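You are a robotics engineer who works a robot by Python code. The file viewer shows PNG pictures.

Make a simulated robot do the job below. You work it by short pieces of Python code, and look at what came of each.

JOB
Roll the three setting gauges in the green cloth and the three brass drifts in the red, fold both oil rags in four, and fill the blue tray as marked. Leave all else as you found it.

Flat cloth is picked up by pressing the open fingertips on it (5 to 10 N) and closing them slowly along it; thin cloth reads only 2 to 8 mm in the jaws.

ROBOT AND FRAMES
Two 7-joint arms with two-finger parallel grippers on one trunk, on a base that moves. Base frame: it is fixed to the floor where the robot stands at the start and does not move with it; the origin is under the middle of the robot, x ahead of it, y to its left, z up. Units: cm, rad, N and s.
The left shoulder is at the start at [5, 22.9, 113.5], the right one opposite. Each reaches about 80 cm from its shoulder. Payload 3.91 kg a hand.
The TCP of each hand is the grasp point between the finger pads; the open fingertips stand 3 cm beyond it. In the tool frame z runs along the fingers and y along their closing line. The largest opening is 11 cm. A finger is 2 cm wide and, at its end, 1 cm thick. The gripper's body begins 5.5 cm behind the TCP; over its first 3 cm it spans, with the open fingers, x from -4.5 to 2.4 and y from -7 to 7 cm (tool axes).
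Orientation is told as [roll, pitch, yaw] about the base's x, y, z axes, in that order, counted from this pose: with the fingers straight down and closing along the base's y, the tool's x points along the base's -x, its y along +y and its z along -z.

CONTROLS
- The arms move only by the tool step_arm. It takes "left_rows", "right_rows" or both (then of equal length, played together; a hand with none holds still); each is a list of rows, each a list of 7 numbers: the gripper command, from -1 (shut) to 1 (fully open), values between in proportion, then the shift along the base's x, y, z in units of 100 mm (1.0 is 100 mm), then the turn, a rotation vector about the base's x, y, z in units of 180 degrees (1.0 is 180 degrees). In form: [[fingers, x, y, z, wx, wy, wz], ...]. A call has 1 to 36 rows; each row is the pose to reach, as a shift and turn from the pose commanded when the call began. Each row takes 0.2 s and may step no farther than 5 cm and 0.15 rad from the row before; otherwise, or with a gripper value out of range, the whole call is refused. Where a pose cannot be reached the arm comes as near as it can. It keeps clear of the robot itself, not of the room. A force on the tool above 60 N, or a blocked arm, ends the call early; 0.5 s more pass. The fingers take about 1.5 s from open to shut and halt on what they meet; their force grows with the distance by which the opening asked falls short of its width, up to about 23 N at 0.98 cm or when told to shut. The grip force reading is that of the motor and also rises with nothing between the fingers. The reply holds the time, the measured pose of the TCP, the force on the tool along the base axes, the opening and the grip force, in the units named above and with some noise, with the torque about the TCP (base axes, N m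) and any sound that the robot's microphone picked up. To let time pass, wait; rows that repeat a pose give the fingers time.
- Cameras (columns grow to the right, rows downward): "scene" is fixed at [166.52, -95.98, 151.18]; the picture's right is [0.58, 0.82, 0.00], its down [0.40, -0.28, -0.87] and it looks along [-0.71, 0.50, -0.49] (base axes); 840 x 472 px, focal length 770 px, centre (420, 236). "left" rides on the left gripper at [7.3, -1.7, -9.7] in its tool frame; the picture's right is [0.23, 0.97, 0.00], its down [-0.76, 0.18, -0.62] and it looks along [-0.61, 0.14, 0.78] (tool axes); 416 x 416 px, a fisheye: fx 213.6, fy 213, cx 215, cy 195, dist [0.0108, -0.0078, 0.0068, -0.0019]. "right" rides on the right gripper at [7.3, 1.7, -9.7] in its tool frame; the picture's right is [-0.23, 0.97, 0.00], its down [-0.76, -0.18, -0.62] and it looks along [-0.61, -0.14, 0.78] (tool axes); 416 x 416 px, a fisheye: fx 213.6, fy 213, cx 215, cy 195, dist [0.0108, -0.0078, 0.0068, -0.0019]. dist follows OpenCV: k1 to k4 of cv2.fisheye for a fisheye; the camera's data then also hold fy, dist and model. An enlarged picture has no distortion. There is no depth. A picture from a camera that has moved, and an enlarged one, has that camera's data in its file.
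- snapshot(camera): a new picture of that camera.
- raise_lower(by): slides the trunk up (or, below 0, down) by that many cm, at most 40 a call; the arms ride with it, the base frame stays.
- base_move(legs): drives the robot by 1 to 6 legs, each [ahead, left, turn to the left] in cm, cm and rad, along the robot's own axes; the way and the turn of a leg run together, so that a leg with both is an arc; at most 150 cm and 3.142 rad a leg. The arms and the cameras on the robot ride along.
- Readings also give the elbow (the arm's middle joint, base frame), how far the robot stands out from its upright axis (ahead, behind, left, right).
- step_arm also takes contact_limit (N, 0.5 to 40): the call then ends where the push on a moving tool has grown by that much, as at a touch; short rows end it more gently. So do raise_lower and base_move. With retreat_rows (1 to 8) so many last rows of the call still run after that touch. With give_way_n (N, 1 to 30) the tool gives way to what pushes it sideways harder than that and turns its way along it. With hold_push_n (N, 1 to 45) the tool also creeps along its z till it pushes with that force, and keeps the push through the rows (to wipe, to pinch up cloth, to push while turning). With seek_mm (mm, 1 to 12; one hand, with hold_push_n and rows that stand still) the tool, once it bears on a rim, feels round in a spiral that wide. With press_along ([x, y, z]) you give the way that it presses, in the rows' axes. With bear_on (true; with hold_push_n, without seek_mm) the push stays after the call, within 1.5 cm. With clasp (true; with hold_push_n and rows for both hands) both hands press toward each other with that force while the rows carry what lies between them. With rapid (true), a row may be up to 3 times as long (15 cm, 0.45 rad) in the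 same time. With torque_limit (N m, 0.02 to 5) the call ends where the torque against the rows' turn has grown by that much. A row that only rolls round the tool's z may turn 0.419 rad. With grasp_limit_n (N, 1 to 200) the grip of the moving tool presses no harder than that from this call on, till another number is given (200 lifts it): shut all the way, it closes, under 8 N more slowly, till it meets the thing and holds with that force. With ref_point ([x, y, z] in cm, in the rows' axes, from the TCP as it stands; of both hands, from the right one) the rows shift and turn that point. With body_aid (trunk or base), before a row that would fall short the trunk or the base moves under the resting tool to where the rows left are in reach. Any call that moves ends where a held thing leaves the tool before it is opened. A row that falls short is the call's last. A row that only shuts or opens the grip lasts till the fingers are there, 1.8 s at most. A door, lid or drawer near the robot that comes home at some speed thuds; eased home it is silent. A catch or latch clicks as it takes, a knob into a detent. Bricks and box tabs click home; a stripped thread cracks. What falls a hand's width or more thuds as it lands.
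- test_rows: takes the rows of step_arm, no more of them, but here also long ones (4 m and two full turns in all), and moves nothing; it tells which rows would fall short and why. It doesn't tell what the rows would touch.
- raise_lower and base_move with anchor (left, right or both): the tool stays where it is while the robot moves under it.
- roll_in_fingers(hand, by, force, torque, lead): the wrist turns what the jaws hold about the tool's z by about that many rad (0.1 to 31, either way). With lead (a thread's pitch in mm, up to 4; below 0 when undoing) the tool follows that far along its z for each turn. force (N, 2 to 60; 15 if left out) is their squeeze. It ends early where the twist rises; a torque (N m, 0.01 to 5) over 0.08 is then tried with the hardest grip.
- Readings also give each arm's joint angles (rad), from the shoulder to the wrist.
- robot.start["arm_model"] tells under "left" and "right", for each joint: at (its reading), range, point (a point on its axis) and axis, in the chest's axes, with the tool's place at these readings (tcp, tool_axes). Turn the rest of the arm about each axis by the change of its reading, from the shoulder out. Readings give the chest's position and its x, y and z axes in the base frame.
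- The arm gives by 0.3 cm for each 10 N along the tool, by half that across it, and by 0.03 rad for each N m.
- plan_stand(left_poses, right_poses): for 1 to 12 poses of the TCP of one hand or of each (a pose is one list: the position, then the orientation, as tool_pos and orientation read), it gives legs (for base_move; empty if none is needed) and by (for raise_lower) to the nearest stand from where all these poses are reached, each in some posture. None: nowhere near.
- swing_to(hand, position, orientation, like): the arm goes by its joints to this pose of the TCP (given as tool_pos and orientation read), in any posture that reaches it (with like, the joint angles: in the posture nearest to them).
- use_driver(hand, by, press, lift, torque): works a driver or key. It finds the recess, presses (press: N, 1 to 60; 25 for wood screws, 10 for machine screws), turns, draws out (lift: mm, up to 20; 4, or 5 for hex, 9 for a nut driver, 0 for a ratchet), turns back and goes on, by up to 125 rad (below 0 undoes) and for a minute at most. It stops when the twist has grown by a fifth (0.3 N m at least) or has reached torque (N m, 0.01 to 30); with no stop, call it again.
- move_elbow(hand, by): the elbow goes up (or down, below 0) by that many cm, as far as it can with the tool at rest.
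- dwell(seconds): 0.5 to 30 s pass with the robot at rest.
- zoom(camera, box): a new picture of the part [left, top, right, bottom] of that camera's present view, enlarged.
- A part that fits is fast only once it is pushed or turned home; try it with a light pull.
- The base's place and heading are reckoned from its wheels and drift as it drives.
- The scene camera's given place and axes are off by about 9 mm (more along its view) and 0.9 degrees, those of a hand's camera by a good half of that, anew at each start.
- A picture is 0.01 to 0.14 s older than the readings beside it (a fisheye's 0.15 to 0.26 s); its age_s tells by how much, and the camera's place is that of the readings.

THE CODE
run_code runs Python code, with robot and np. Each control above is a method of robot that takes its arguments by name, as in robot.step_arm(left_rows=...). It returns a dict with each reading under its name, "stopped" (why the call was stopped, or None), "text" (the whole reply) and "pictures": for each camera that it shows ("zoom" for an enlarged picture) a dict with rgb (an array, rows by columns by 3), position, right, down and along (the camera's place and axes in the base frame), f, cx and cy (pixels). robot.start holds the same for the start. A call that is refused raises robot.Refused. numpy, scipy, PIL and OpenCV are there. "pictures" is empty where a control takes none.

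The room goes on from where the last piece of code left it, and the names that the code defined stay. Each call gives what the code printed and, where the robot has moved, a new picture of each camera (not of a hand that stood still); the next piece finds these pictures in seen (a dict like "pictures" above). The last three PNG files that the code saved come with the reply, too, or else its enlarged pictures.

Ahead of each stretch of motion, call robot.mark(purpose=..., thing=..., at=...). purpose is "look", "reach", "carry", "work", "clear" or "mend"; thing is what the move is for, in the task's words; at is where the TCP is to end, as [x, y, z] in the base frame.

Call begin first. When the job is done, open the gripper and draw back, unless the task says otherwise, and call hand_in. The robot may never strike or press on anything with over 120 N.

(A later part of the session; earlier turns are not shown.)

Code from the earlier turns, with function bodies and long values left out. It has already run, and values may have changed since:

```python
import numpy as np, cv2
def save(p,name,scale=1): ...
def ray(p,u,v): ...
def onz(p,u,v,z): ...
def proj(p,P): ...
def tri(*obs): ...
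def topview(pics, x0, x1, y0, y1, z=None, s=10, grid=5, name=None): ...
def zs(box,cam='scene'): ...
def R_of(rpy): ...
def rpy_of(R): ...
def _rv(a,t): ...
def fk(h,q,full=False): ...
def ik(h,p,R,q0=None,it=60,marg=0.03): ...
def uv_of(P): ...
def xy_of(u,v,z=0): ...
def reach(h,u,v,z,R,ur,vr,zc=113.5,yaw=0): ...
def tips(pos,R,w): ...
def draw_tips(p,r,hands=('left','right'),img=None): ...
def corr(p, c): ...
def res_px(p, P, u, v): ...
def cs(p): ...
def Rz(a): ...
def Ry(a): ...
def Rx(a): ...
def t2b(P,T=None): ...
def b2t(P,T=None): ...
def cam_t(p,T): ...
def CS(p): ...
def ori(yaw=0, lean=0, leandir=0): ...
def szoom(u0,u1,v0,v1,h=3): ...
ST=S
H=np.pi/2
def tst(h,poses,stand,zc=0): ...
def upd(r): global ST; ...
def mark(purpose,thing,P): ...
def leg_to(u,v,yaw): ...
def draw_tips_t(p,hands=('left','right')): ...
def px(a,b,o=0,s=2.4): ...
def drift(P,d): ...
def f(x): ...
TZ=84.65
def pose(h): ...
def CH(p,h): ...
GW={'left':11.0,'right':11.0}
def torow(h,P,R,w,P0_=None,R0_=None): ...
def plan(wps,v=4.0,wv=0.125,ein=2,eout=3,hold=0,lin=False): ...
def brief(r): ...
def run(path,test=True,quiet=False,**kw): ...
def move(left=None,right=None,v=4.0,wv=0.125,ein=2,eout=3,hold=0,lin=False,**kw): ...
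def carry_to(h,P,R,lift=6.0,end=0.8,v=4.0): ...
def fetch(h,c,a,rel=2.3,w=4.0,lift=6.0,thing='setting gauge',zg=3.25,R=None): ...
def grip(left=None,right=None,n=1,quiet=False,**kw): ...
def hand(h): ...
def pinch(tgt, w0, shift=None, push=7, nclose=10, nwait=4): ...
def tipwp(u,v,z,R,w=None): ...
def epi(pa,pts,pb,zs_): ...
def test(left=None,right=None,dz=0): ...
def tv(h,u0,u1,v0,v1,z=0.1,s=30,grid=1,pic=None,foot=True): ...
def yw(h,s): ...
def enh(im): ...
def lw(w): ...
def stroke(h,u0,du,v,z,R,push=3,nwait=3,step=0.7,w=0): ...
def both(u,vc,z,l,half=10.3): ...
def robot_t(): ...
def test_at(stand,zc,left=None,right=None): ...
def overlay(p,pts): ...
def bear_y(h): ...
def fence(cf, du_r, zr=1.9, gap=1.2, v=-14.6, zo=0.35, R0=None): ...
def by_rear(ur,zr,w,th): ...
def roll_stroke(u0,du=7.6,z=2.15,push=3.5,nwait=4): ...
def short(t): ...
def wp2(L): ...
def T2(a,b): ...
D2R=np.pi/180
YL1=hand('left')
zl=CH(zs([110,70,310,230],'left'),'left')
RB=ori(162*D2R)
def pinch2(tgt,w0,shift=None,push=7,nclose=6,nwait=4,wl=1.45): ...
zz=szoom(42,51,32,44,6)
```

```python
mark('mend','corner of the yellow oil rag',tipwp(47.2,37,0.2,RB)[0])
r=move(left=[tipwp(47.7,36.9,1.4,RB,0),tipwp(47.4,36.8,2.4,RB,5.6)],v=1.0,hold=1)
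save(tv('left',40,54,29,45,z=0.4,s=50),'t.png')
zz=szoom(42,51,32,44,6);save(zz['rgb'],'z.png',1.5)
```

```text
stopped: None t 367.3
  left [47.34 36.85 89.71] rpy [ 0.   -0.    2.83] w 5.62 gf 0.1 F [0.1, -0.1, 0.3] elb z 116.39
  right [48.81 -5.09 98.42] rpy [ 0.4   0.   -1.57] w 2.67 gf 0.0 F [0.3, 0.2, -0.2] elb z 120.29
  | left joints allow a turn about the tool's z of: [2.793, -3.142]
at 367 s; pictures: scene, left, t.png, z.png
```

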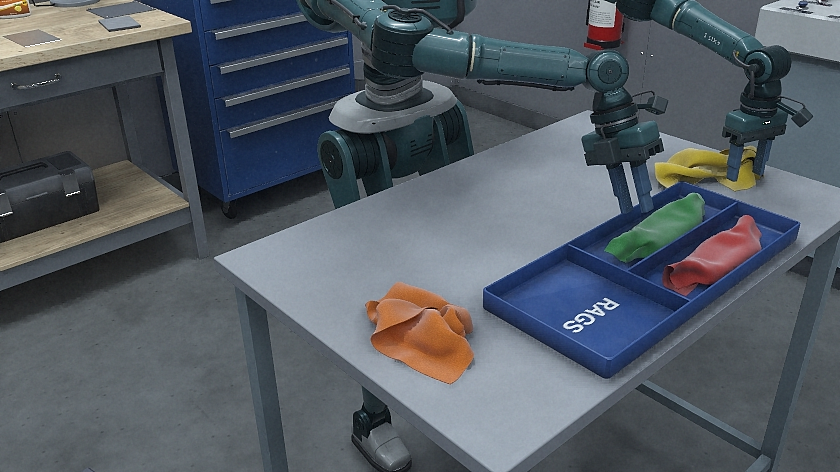

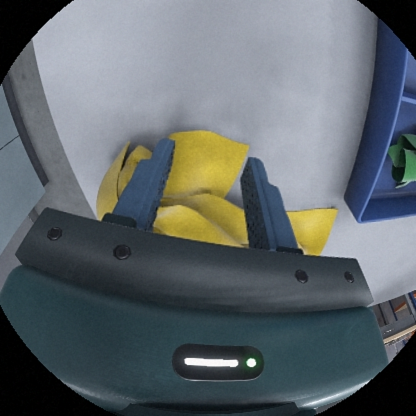

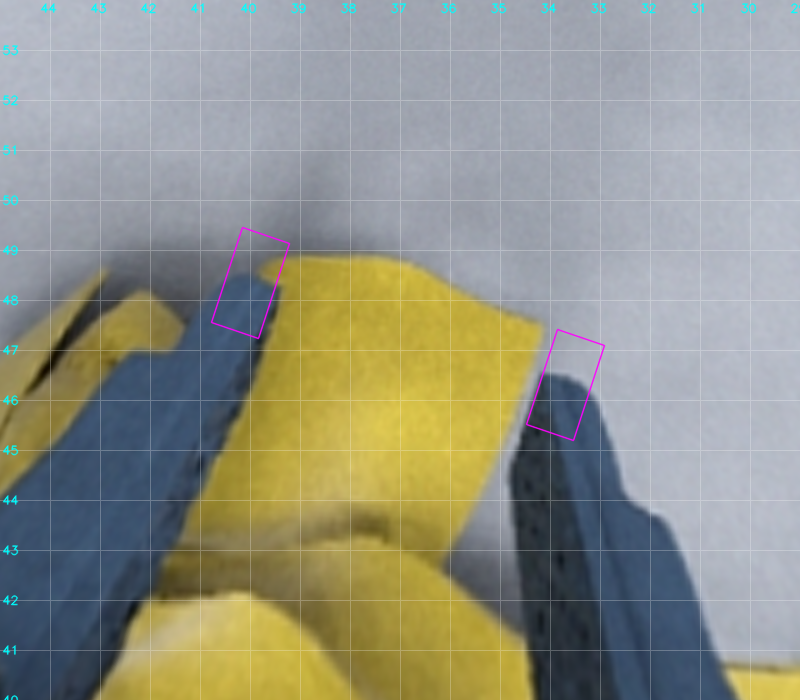

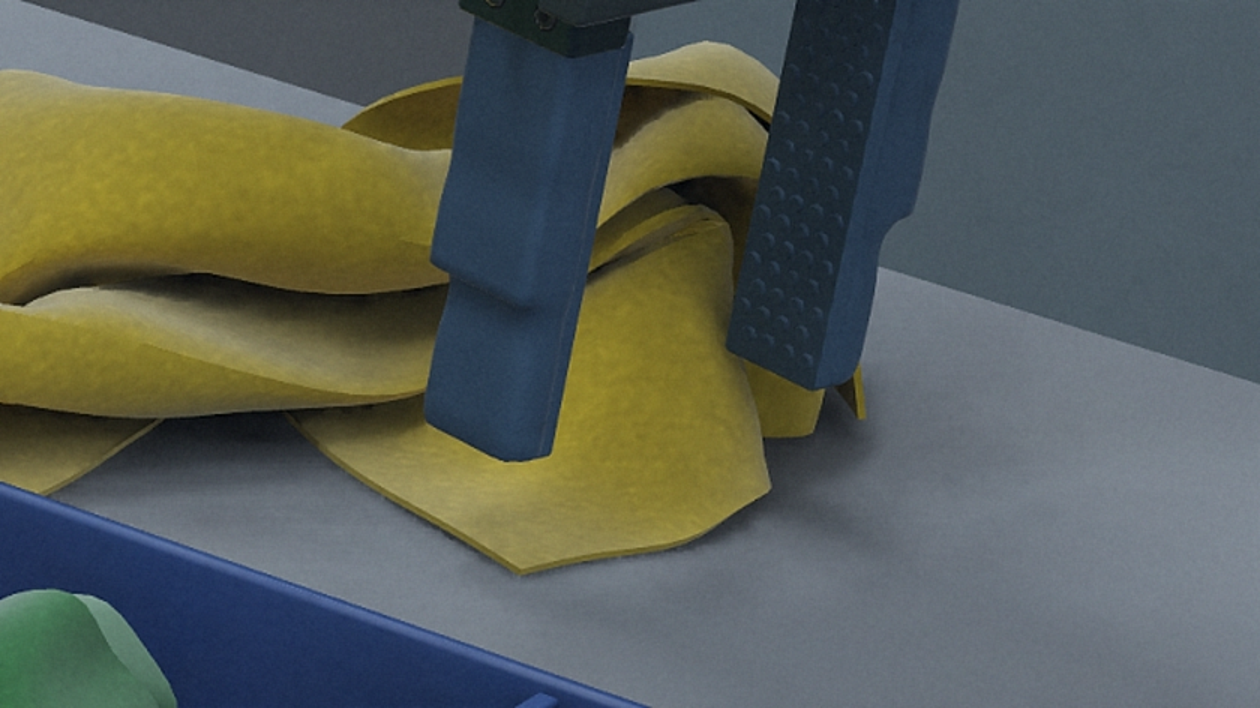

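```python
r=move(left=[tipwp(47.45,37.95,2.0,RB,4.9),tipwp(47.45,37.95,0.6,RB,4.9)],v=1.0,quiet=True);print(ST['left_wrist_force'],pose('left')[0])
save(tv('left',40,54,29,45,z=0.4,s=50),'t.png')
zz=szoom(42,51,32,44,6);save(zz['rgb'],'z.png',1.5)
```

```text
[0.2, -0.1, 0.4] [47.44 37.93 88.23]
at 369 s; pictures: scene, left, t.png, z.png
```

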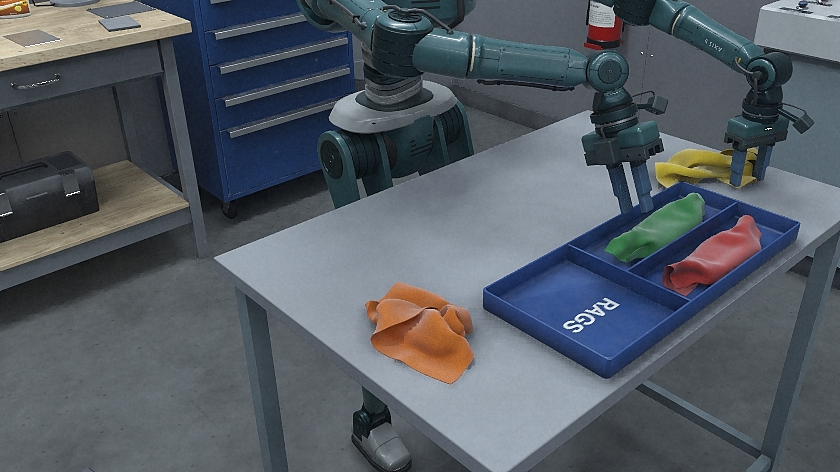

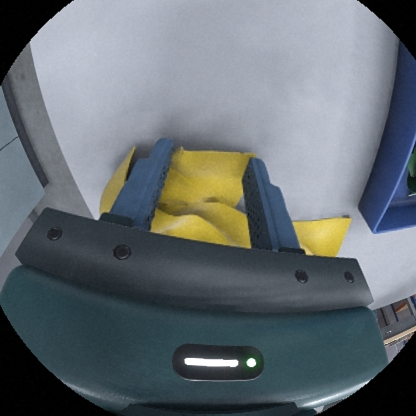

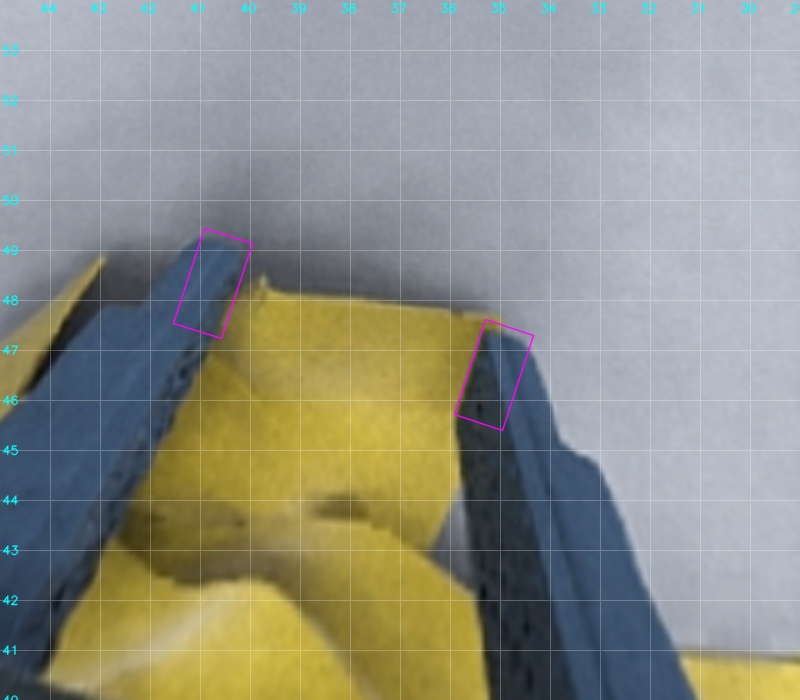

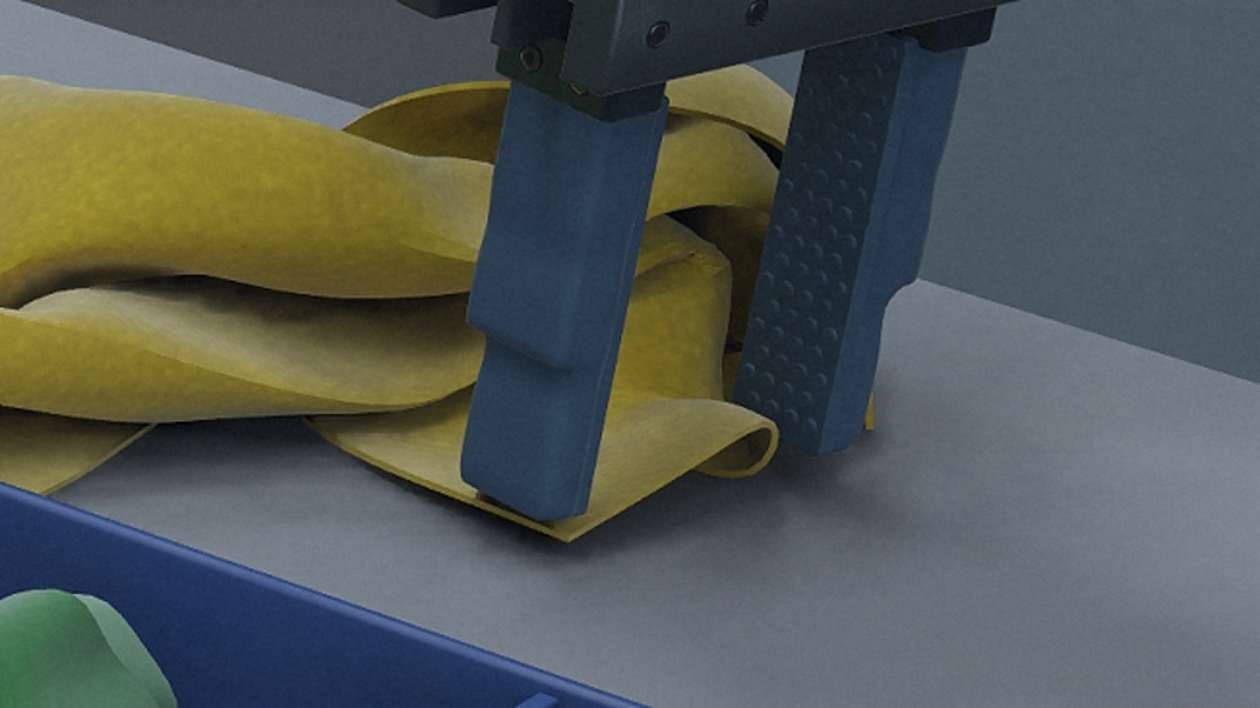

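```python
r=pinch2({'left':tipwp(47.5,38.1,0.5,RB)[:2]},4.9,nclose=6,nwait=4)
zz=szoom(42,51,32,44,6);save(zz['rgb'],'z.png',1.5)
zl=CH(zs([150,100,280,230],'left'),'left');save(zl['rgb'],'l.png',2)
```

```text
stopped: None t 377.8
  left [47.55 38.02 87.71] rpy [0.   0.01 2.82] w 0.81 gf 4.9 F [0.5, 0.1, 5.7] elb z 115.31
  right [48.75 -5.12 98.45] rpy [ 0.4   0.   -1.57] w 2.67 gf 0.1 F [0.2, 0.1, 0.0] elb z 120.29
  | left joints allow a turn about the tool's z of: [2.618, -3.142]
at 378 s; pictures: scene, left, z.png, l.png
```

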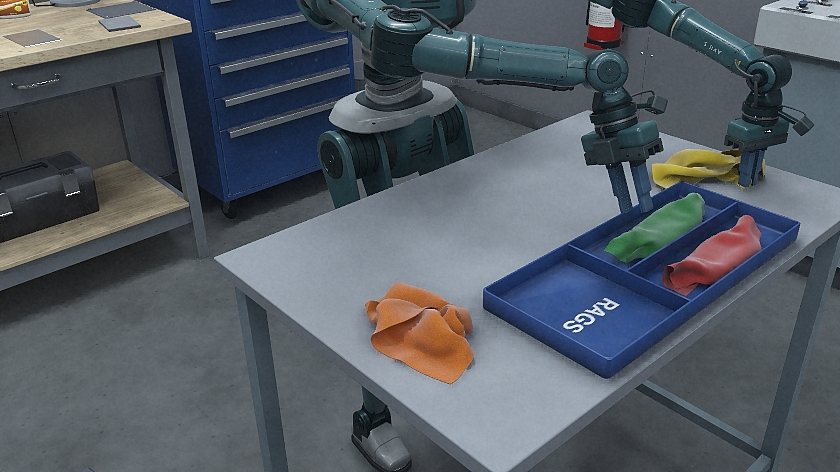

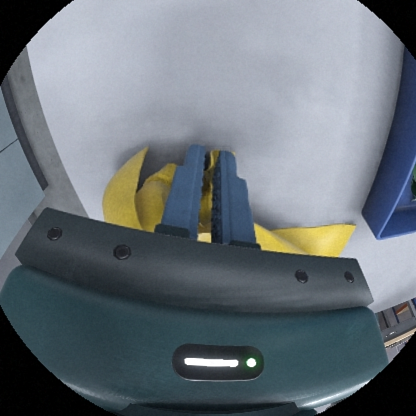

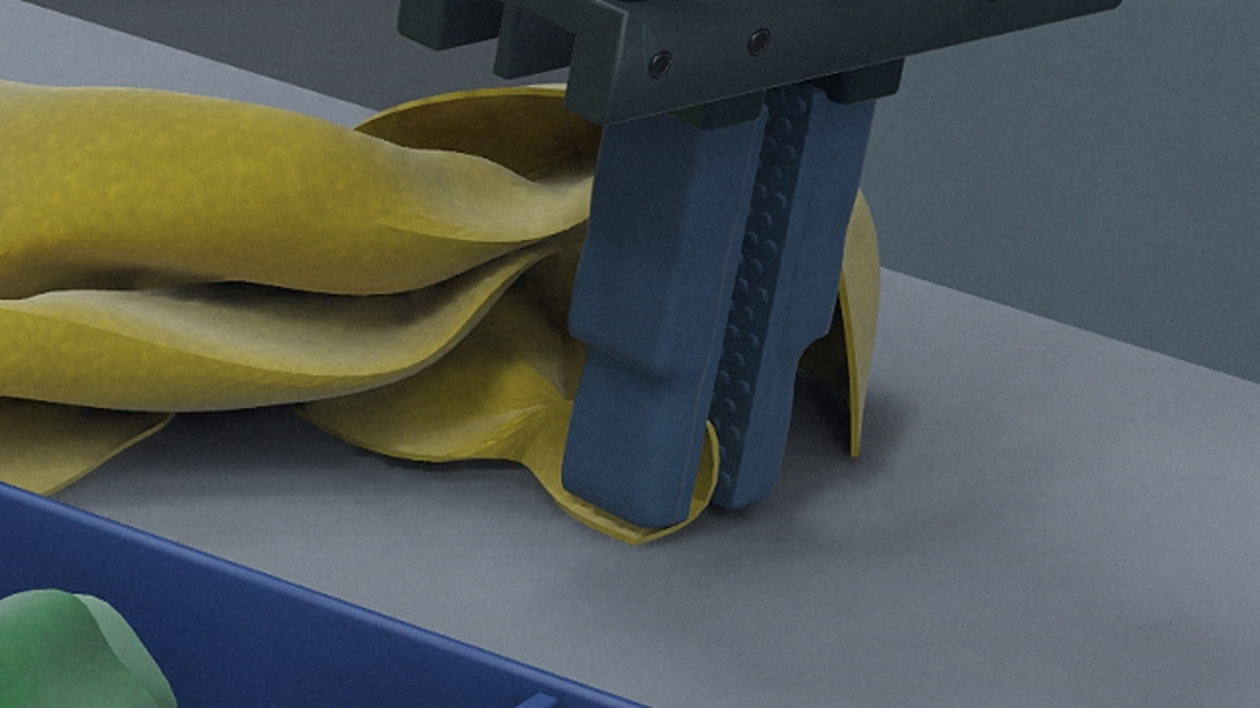

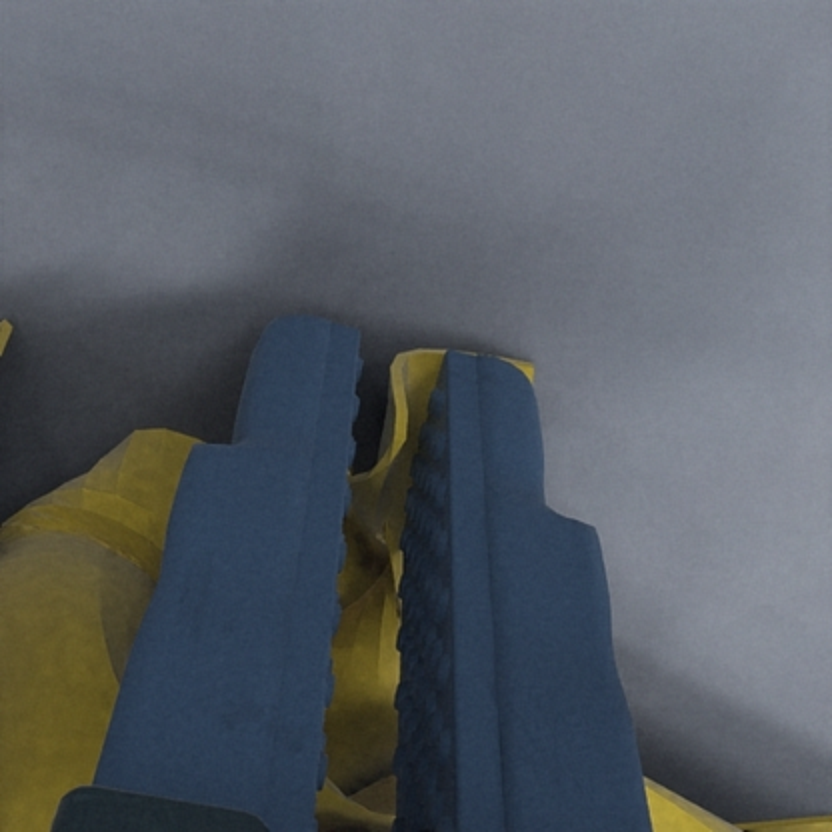

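```python
def reshut(*hs,w=1.4):
    r=upd(robot.step_arm(**{h+'_rows':[[w/5.5-1,0,0,0,0,0,0],[-1,0,0,0,0,0,0],[-1,0,0,0,0,0,0]] for h in hs}))
    for h in hs: GW[h]=0
    print([(h,ST[h+'_grip_width'],ST[h+'_finger_force']) for h in hs]);return r
r=reshut('left')
# candidate hanging poses
for p in [(28,15,34),(30,18,30),(26,12,38)]:
    for yaw in (162,90,30):
        print(p,yaw,short(test(left=[tipwp(44,36,12,RB),tipwp(*p,ori(yaw*D2R))]))[:160])
```

```text
[('left', 0.35, 2.8)]
(28, 15, 34) 162 OK
(28, 15, 34) 90 OK
(28, 15, 34) 30 OK
(30, 18, 30) 162 OK
(30, 18, 30) 90 OK
(30, 18, 30) 30 OK
(26, 12, 38) 162 OK
(26, 12, 38) 90 OK
(26, 12, 38) 30 OK
at 384 s; pictures: scene, left
```

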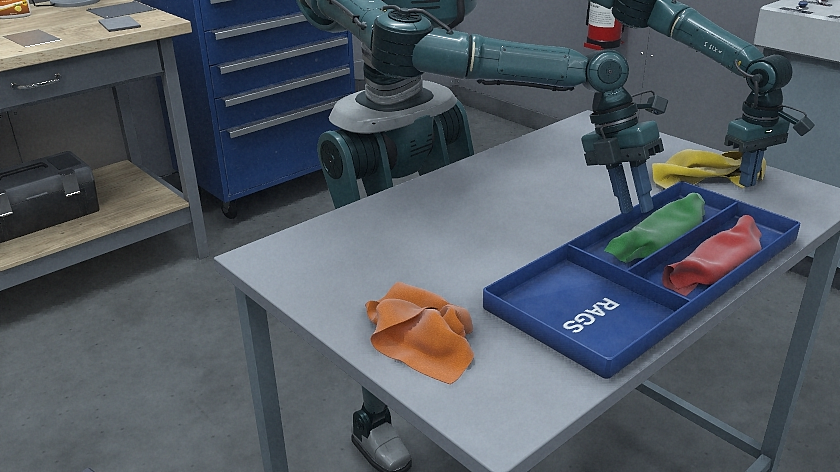

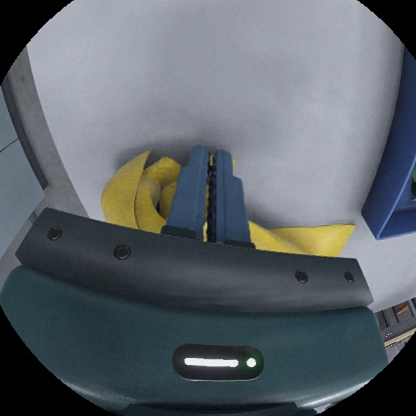

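```python
print(r['text'])
zz=szoom(42,51,32,44,6);save(zz['rgb'],'z.png',1.5)
zl=CH(zs([150,100,280,230],'left'),'left');save(zl['rgb'],'l.png',2)
```

```text
time_s: 384.2
left_tool_pos: [93.41, 35.19, 87.73]
left_orientation: [-0.002, 0.003, 2.925]
left_wrist_force: [0.1, 0.4, 2.6]
left_mean force: [0.09, 0.24, 2.45]
left_ft_torque: [0.06, 0.04, -0.01]
left_grip_width: 0.35
left_finger_force: 2.8
left_joint angles: [1.265, 0.396, -1.536, 0.466, -1.625, 1.279, -0.248]
left_elbow: [64.71, 32.31, 115.3]
right_tool_pos: [99.89, -8.32, 98.89]
right_orientation: [0.403, 0.002, -1.471]
right_wrist_force: [0.3, 0.1, -0.1]
right_mean force: [0.27, 0.08, -0.08]
right_ft_torque: [-0.01, 0.04, 0.0]
right_grip_width: 2.67
right_finger_force: 0.0
right_joint angles: [1.447, 0.342, -1.618, 1.159, -1.958, 1.18, -0.66]
right_elbow: [73.08, -31.68, 120.29]
left joints allow a turn about the tool's z of: [2.618, -3.142]
trunk travel left (down, up): [-46.1, 4.2]
robot x, y, heading: [35.66, -4.09, 0.109]
stands out: [72.0, 30.0, 39.0, 38.0]
chest position: [35.31, -4.06, 124.08]
chest axes: [[0.9945, 0.1052, 0.0002], [-0.1052, 0.9945, 0.0001], [-0.0002, -0.0001, 1.0]]
at 384 s; pictures: z.png, l.png
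```

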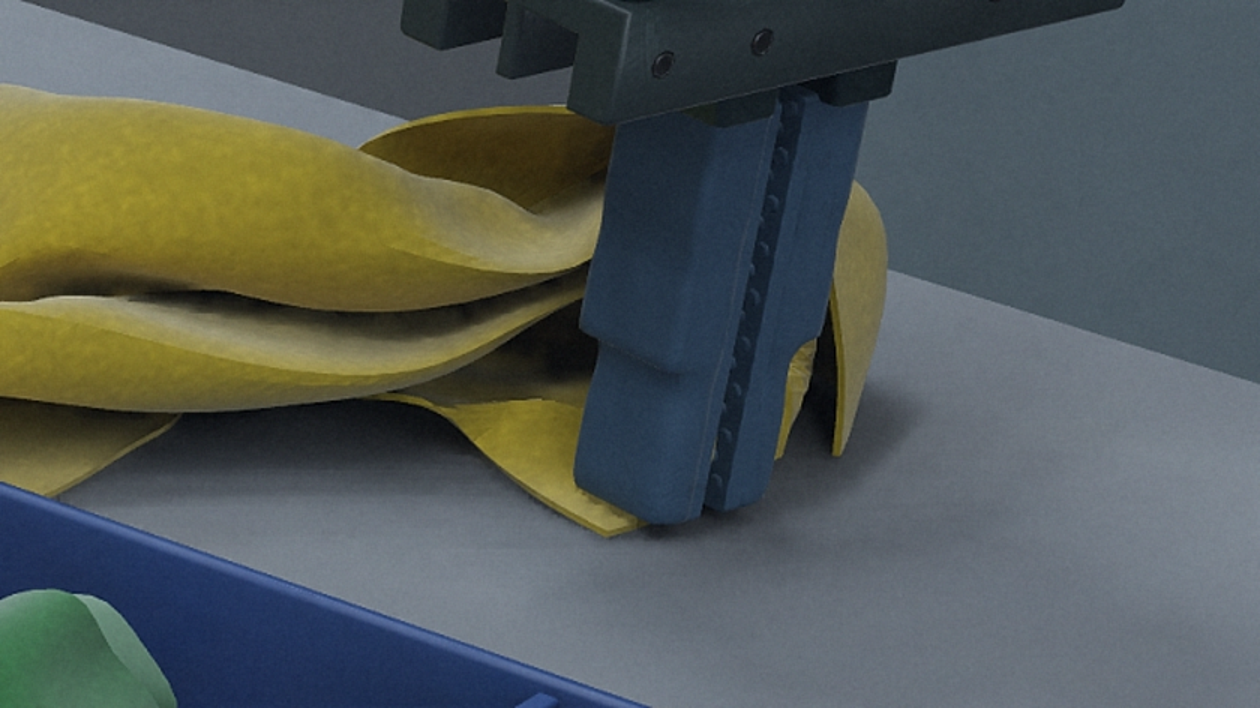

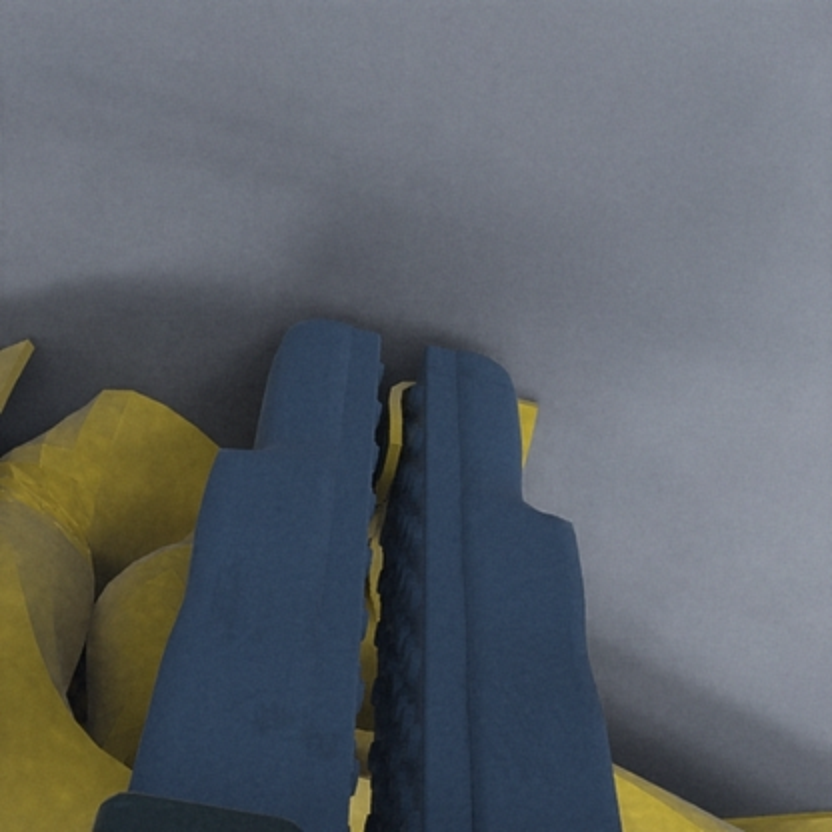

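```python
r=upd(robot.step_arm(left_rows=[[-1,0,0,0,0,0,0]]*3,grasp_limit_n=20));brief(r)
```

```text
stopped: None t 384.9
  left [47.61 38.01 87.72] rpy [-0.    0.    2.83] w 0.27 gf 22.9 F [0.1, 0.1, 2.6] elb z 115.3
  right [48.79 -5.1  98.43] rpy [ 0.4   0.   -1.57] w 2.67 gf 0.2 F [0.4, 0.0, 0.0] elb z 120.29
  | left joints allow a turn about the tool's z of: [2.618, -3.142]
at 385 s; pictures: scene
```

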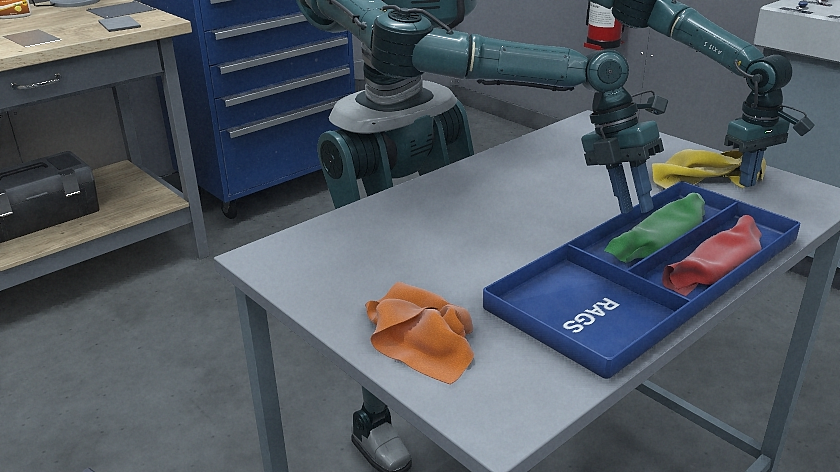

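```python
mark('carry','yellow oil rag',tipwp(27,16,40,RB)[0])
L=[tipwp(46,37.5,6,RB,0),tipwp(39,35,22,ori(150*D2R),0),tipwp(31,25,36,ori(130*D2R),0),tipwp(27,17,40,ori(120*D2R),0)]
Rr=[tipwp(47,-6,12,ori(-H,-0.35),3),tipwp(38,-11,14,ori(-H,0.25,-2.3),4),tipwp(30,-13,15,ori(-H,0.7,-H),5),tipwp(27,-12,15,ori(-H,0.95,-H),5)]
print(short(test(L,Rr)))
r=move(left=L,right=Rr,v=[1.5,2.5,2.5,2.0])
zz=szoom(15,40,3,32,44);save(zz['rgb'],'z.png',1.5)
```

```text
OK
stopped: None t 390.8
  left [ 26.88  17.1  127.29] rpy [0.  0.  2.1] w 0.27 gf 23.2 F [0.5, 0.0, 0.2] elb z 137.79
  right [ 27.   -14.41 101.38] rpy [ 0.    0.95 -1.57] w 5.0 gf 0.0 F [0.3, 0.0, -0.3] elb z 117.8
  | left joints allow a turn about the tool's z of: [3.142, -3.316]
  | right joints allow a turn about the tool's z of: [4.538, -1.745]
at 392 s; pictures: scene, right, left, z.png
```

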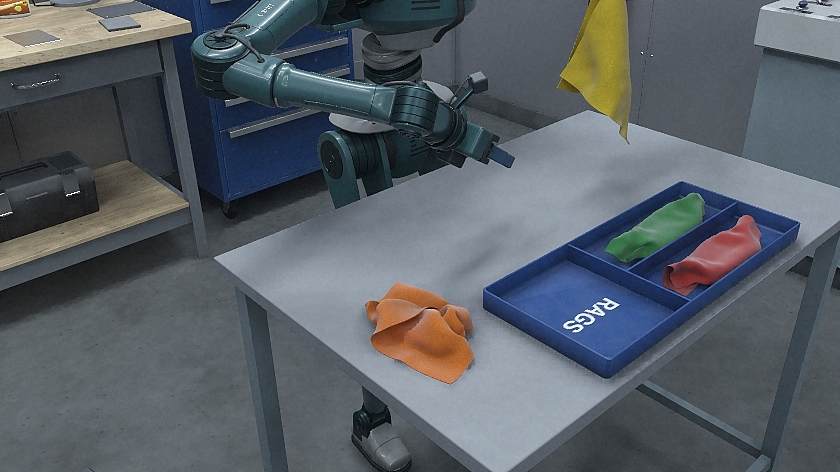

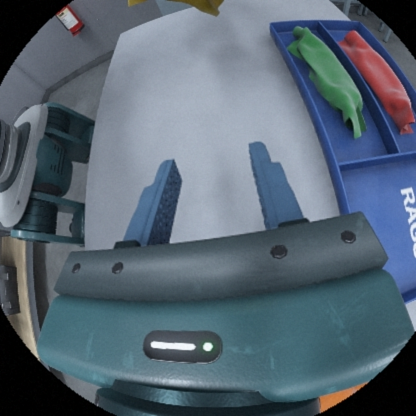

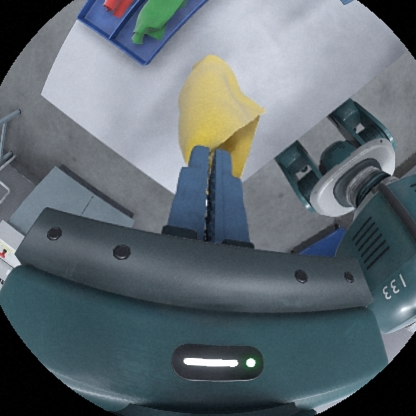

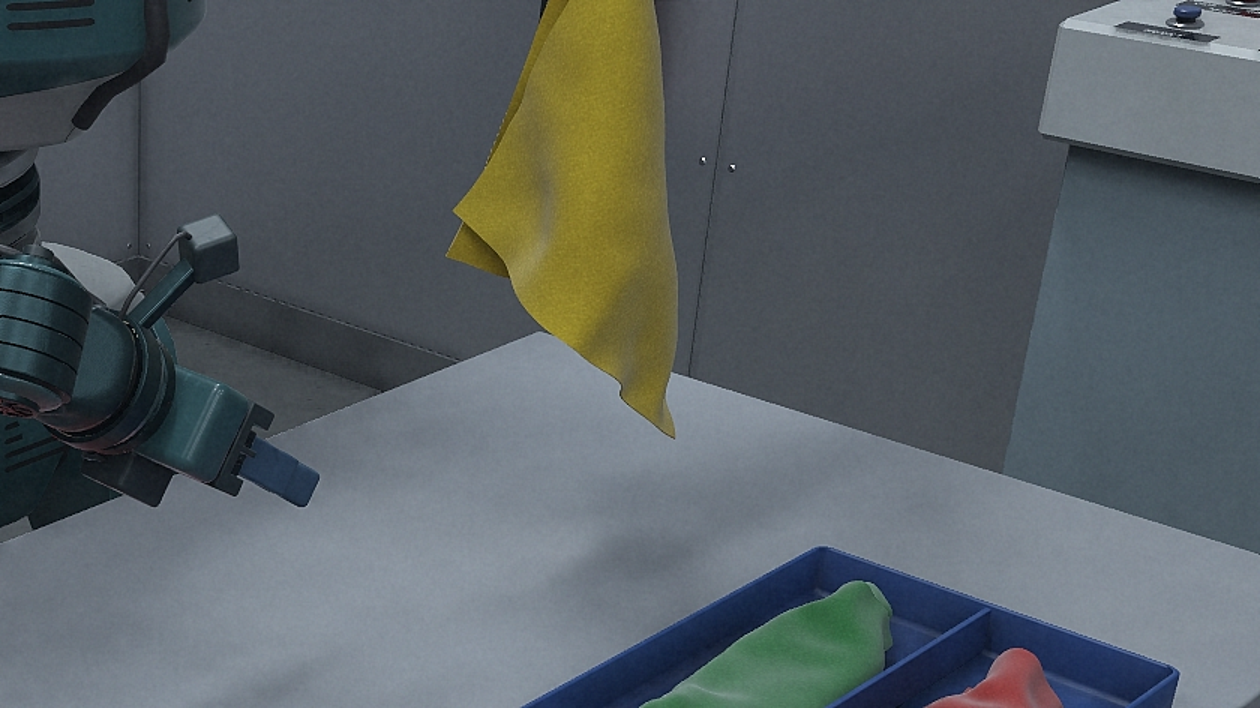

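```python
r=upd(robot.dwell(seconds=1.0))
ZS=CS(zs([530,0,680,150]));save(ZS['rgb'],'z.png',1.5)
ZL=CH(zs([160,40,300,190],'left'),'left');save(ZL['rgb'],'l.png',2.2)
ZR=CH(zs([100,0,260,60],'right'),'right');save(ZR['rgb'],'r.png',2.2)
```

```text
at 396 s; pictures: scene, z.png, l.png, r.png
```

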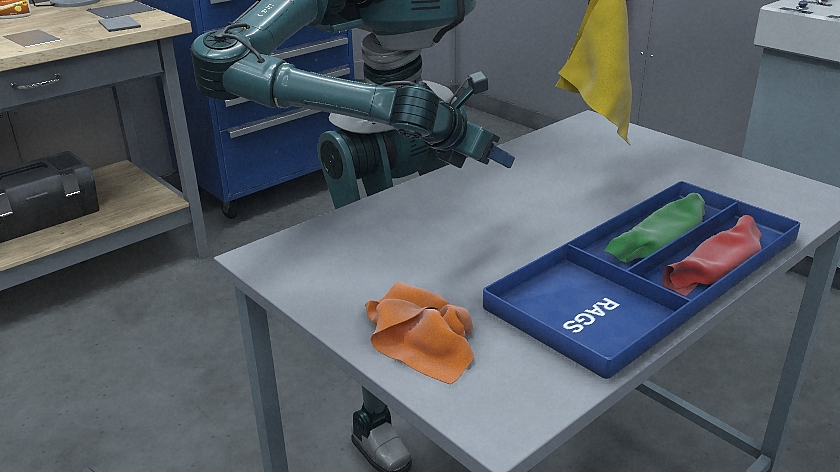

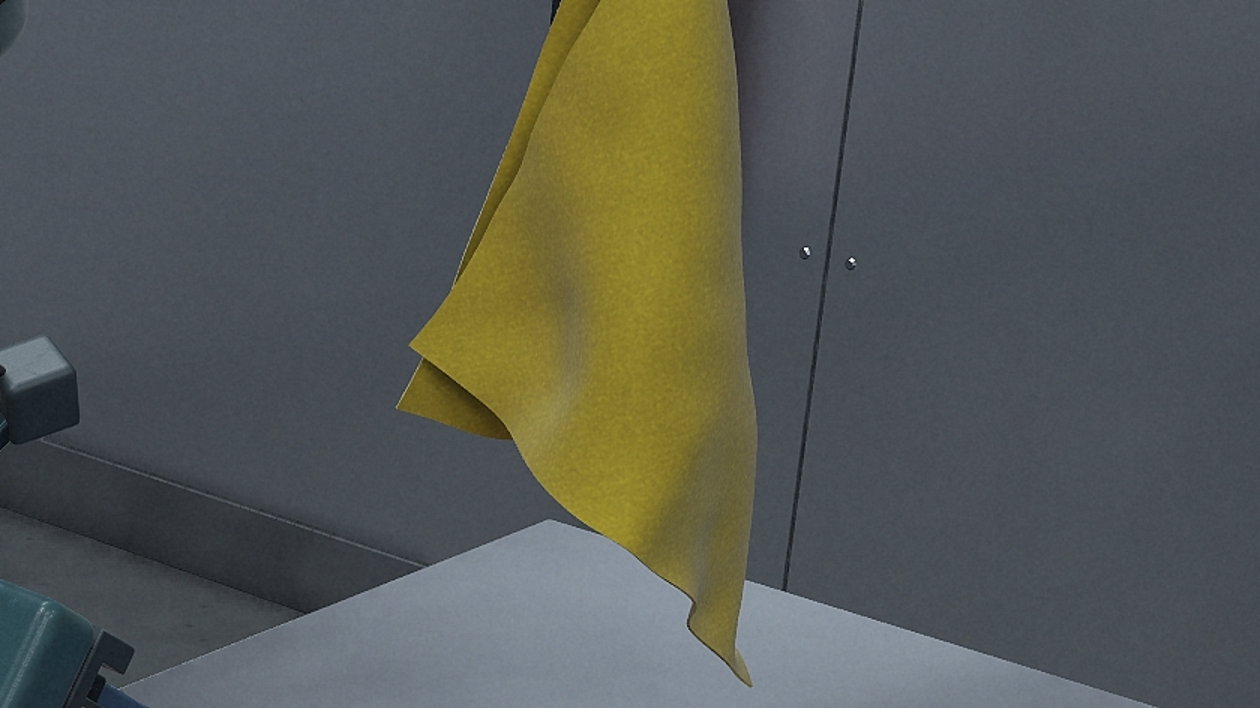

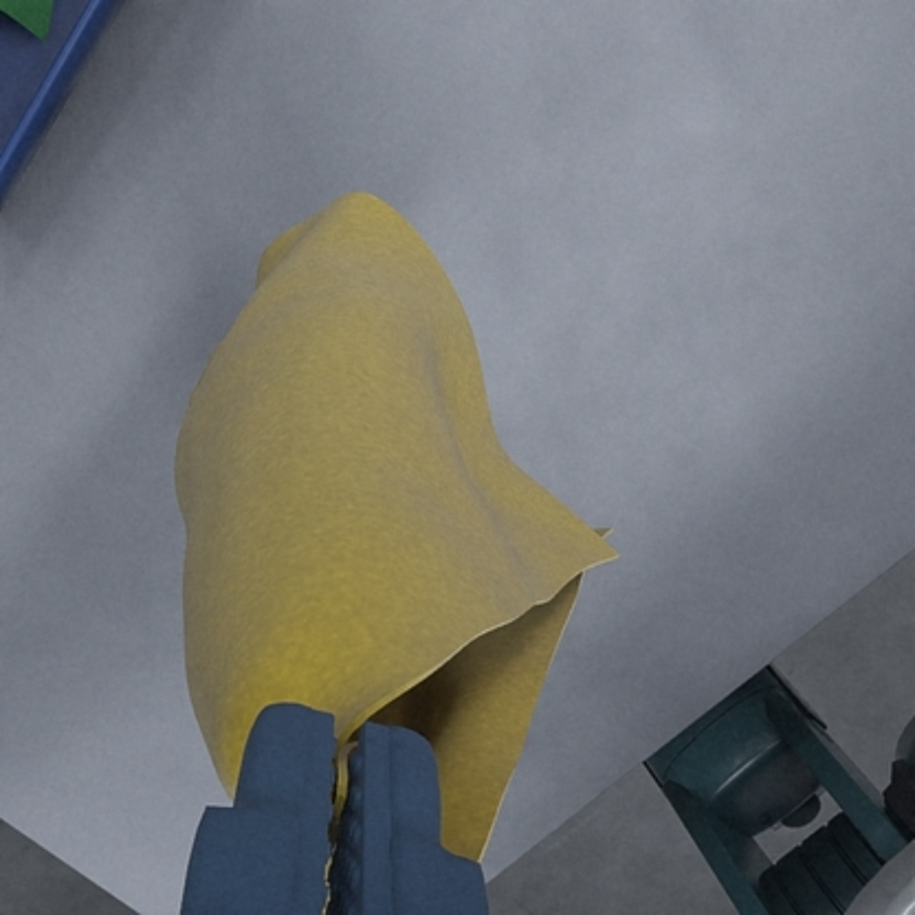

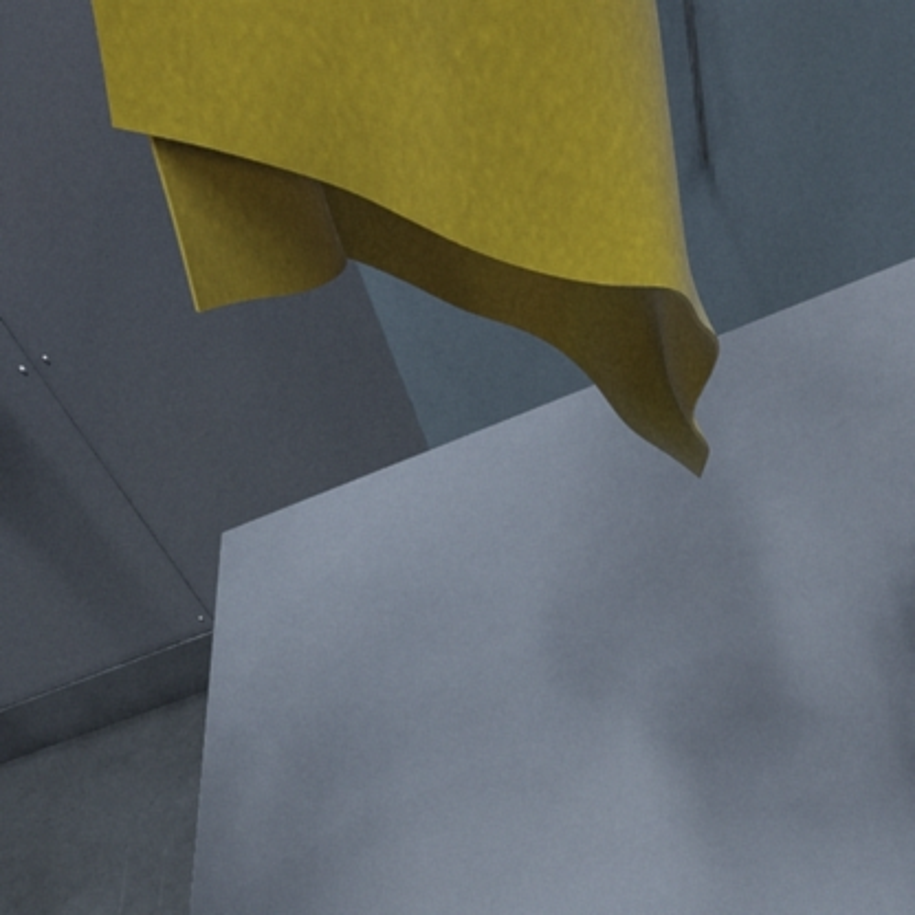

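```python
def t3(s=None,l=None,r_=None,ks=1.5,kl=2.2):
    obs=[]
    if s: obs.append((ZS,s[0]/ks,s[1]/ks))
    if l: obs.append((ZL,l[0]/kl,l[1]/kl))
    if r_: obs.append((ZR,r_[0]/kl,r_[1]/kl))
    X,e=tri(*obs);return X-[0,0,TZ],e
E1=t3((409,346),(619,556),(112,127));E2=t3((396,408),(612,529),(198,312));E3=t3((751,686),None,(701,477))
print(E1,E2,E3)
print(t3(None,(619,556),(112,127)),t3((409,346),None,(112,127)),t3((409,346),(619,556)))
P,R=pose('left');tip=P+3*R[:,2]-[0,0,TZ];print(tip,[np.linalg.norm(e[0]-tip) for e in (E1,E2,E3)],np.linalg.norm(E1[0]-E3[0]),np.linalg.norm(E2[0]-E3[0]))
```

```text
(array([18.82, 13.59, 21.38]), [0.32, 0.31, 0.37]) (array([18.64, 13.35, 18.82]), [0.34, 0.32, 0.37]) (array([30.71, 22.21,  8.04]), [0.26, 0.26])
(array([18.75, 13.56, 21.1 ]), [0.27, 0.27]) (array([18.02, 14.79, 21.07]), [0.17, 0.17]) (array([19.16, 13.5 , 21.74]), [0.15, 0.15])
[26.89 17.08 39.63] [np.float64(20.26003343708578), np.float64(22.69490991381578), np.float64(32.22744015086158)] 19.84414118760562 18.45368462480289
at 396 s; pictures: none, as the robot has not moved
```

```python
mark('reach','second corner of the yellow oil rag',tipwp(27.5,6,16,ori(-H,1.0,-H))[0])
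RL=ori(168*D2R);RR=ori(-H-0.1,1.02,-H-0.1)
L=[tipwp(30,14,37,RL,0)];Rr=[tipwp(26.5,-2.5,19.5,RR,3.0)]
r=move(left=L,right=Rr,v=1.5,wv=0.08,ein=3,eout=4,hold=4)
def views(box=(500,0,680,170),lb=(150,40,300,190),rb=(130,40,290,200)):
    global ZS,ZL,ZR
    ZS=CS(zs(box));save(ZS['rgb'],'z.png',1.5)
    ZL=CH(zs(lb,'left'),'left');save(ZL['rgb'],'l.png',2.2)
    ZR=CH(zs(rb,'right'),'right');save(ZR['rgb'],'r.png',2.2)
views()
```

```text
stopped: None t 400.1
  left [ 29.97  14.   124.6 ] rpy [-0.   -0.    2.93] w 0.27 gf 23.3 F [0.0, -0.3, 0.1] elb z 138.91
  right [ 26.25  -5.03 105.74] rpy [-0.    1.02 -1.67] w 3.08 gf 0.1 F [0.3, 0.4, 0.4] elb z 117.9
  | left joints allow a turn about the tool's z of: [4.014, -2.618]
  | right joints allow a turn about the tool's z of: [4.887, -2.094]
at 400 s; pictures: scene, right, left, z.png, l.png, r.png
```

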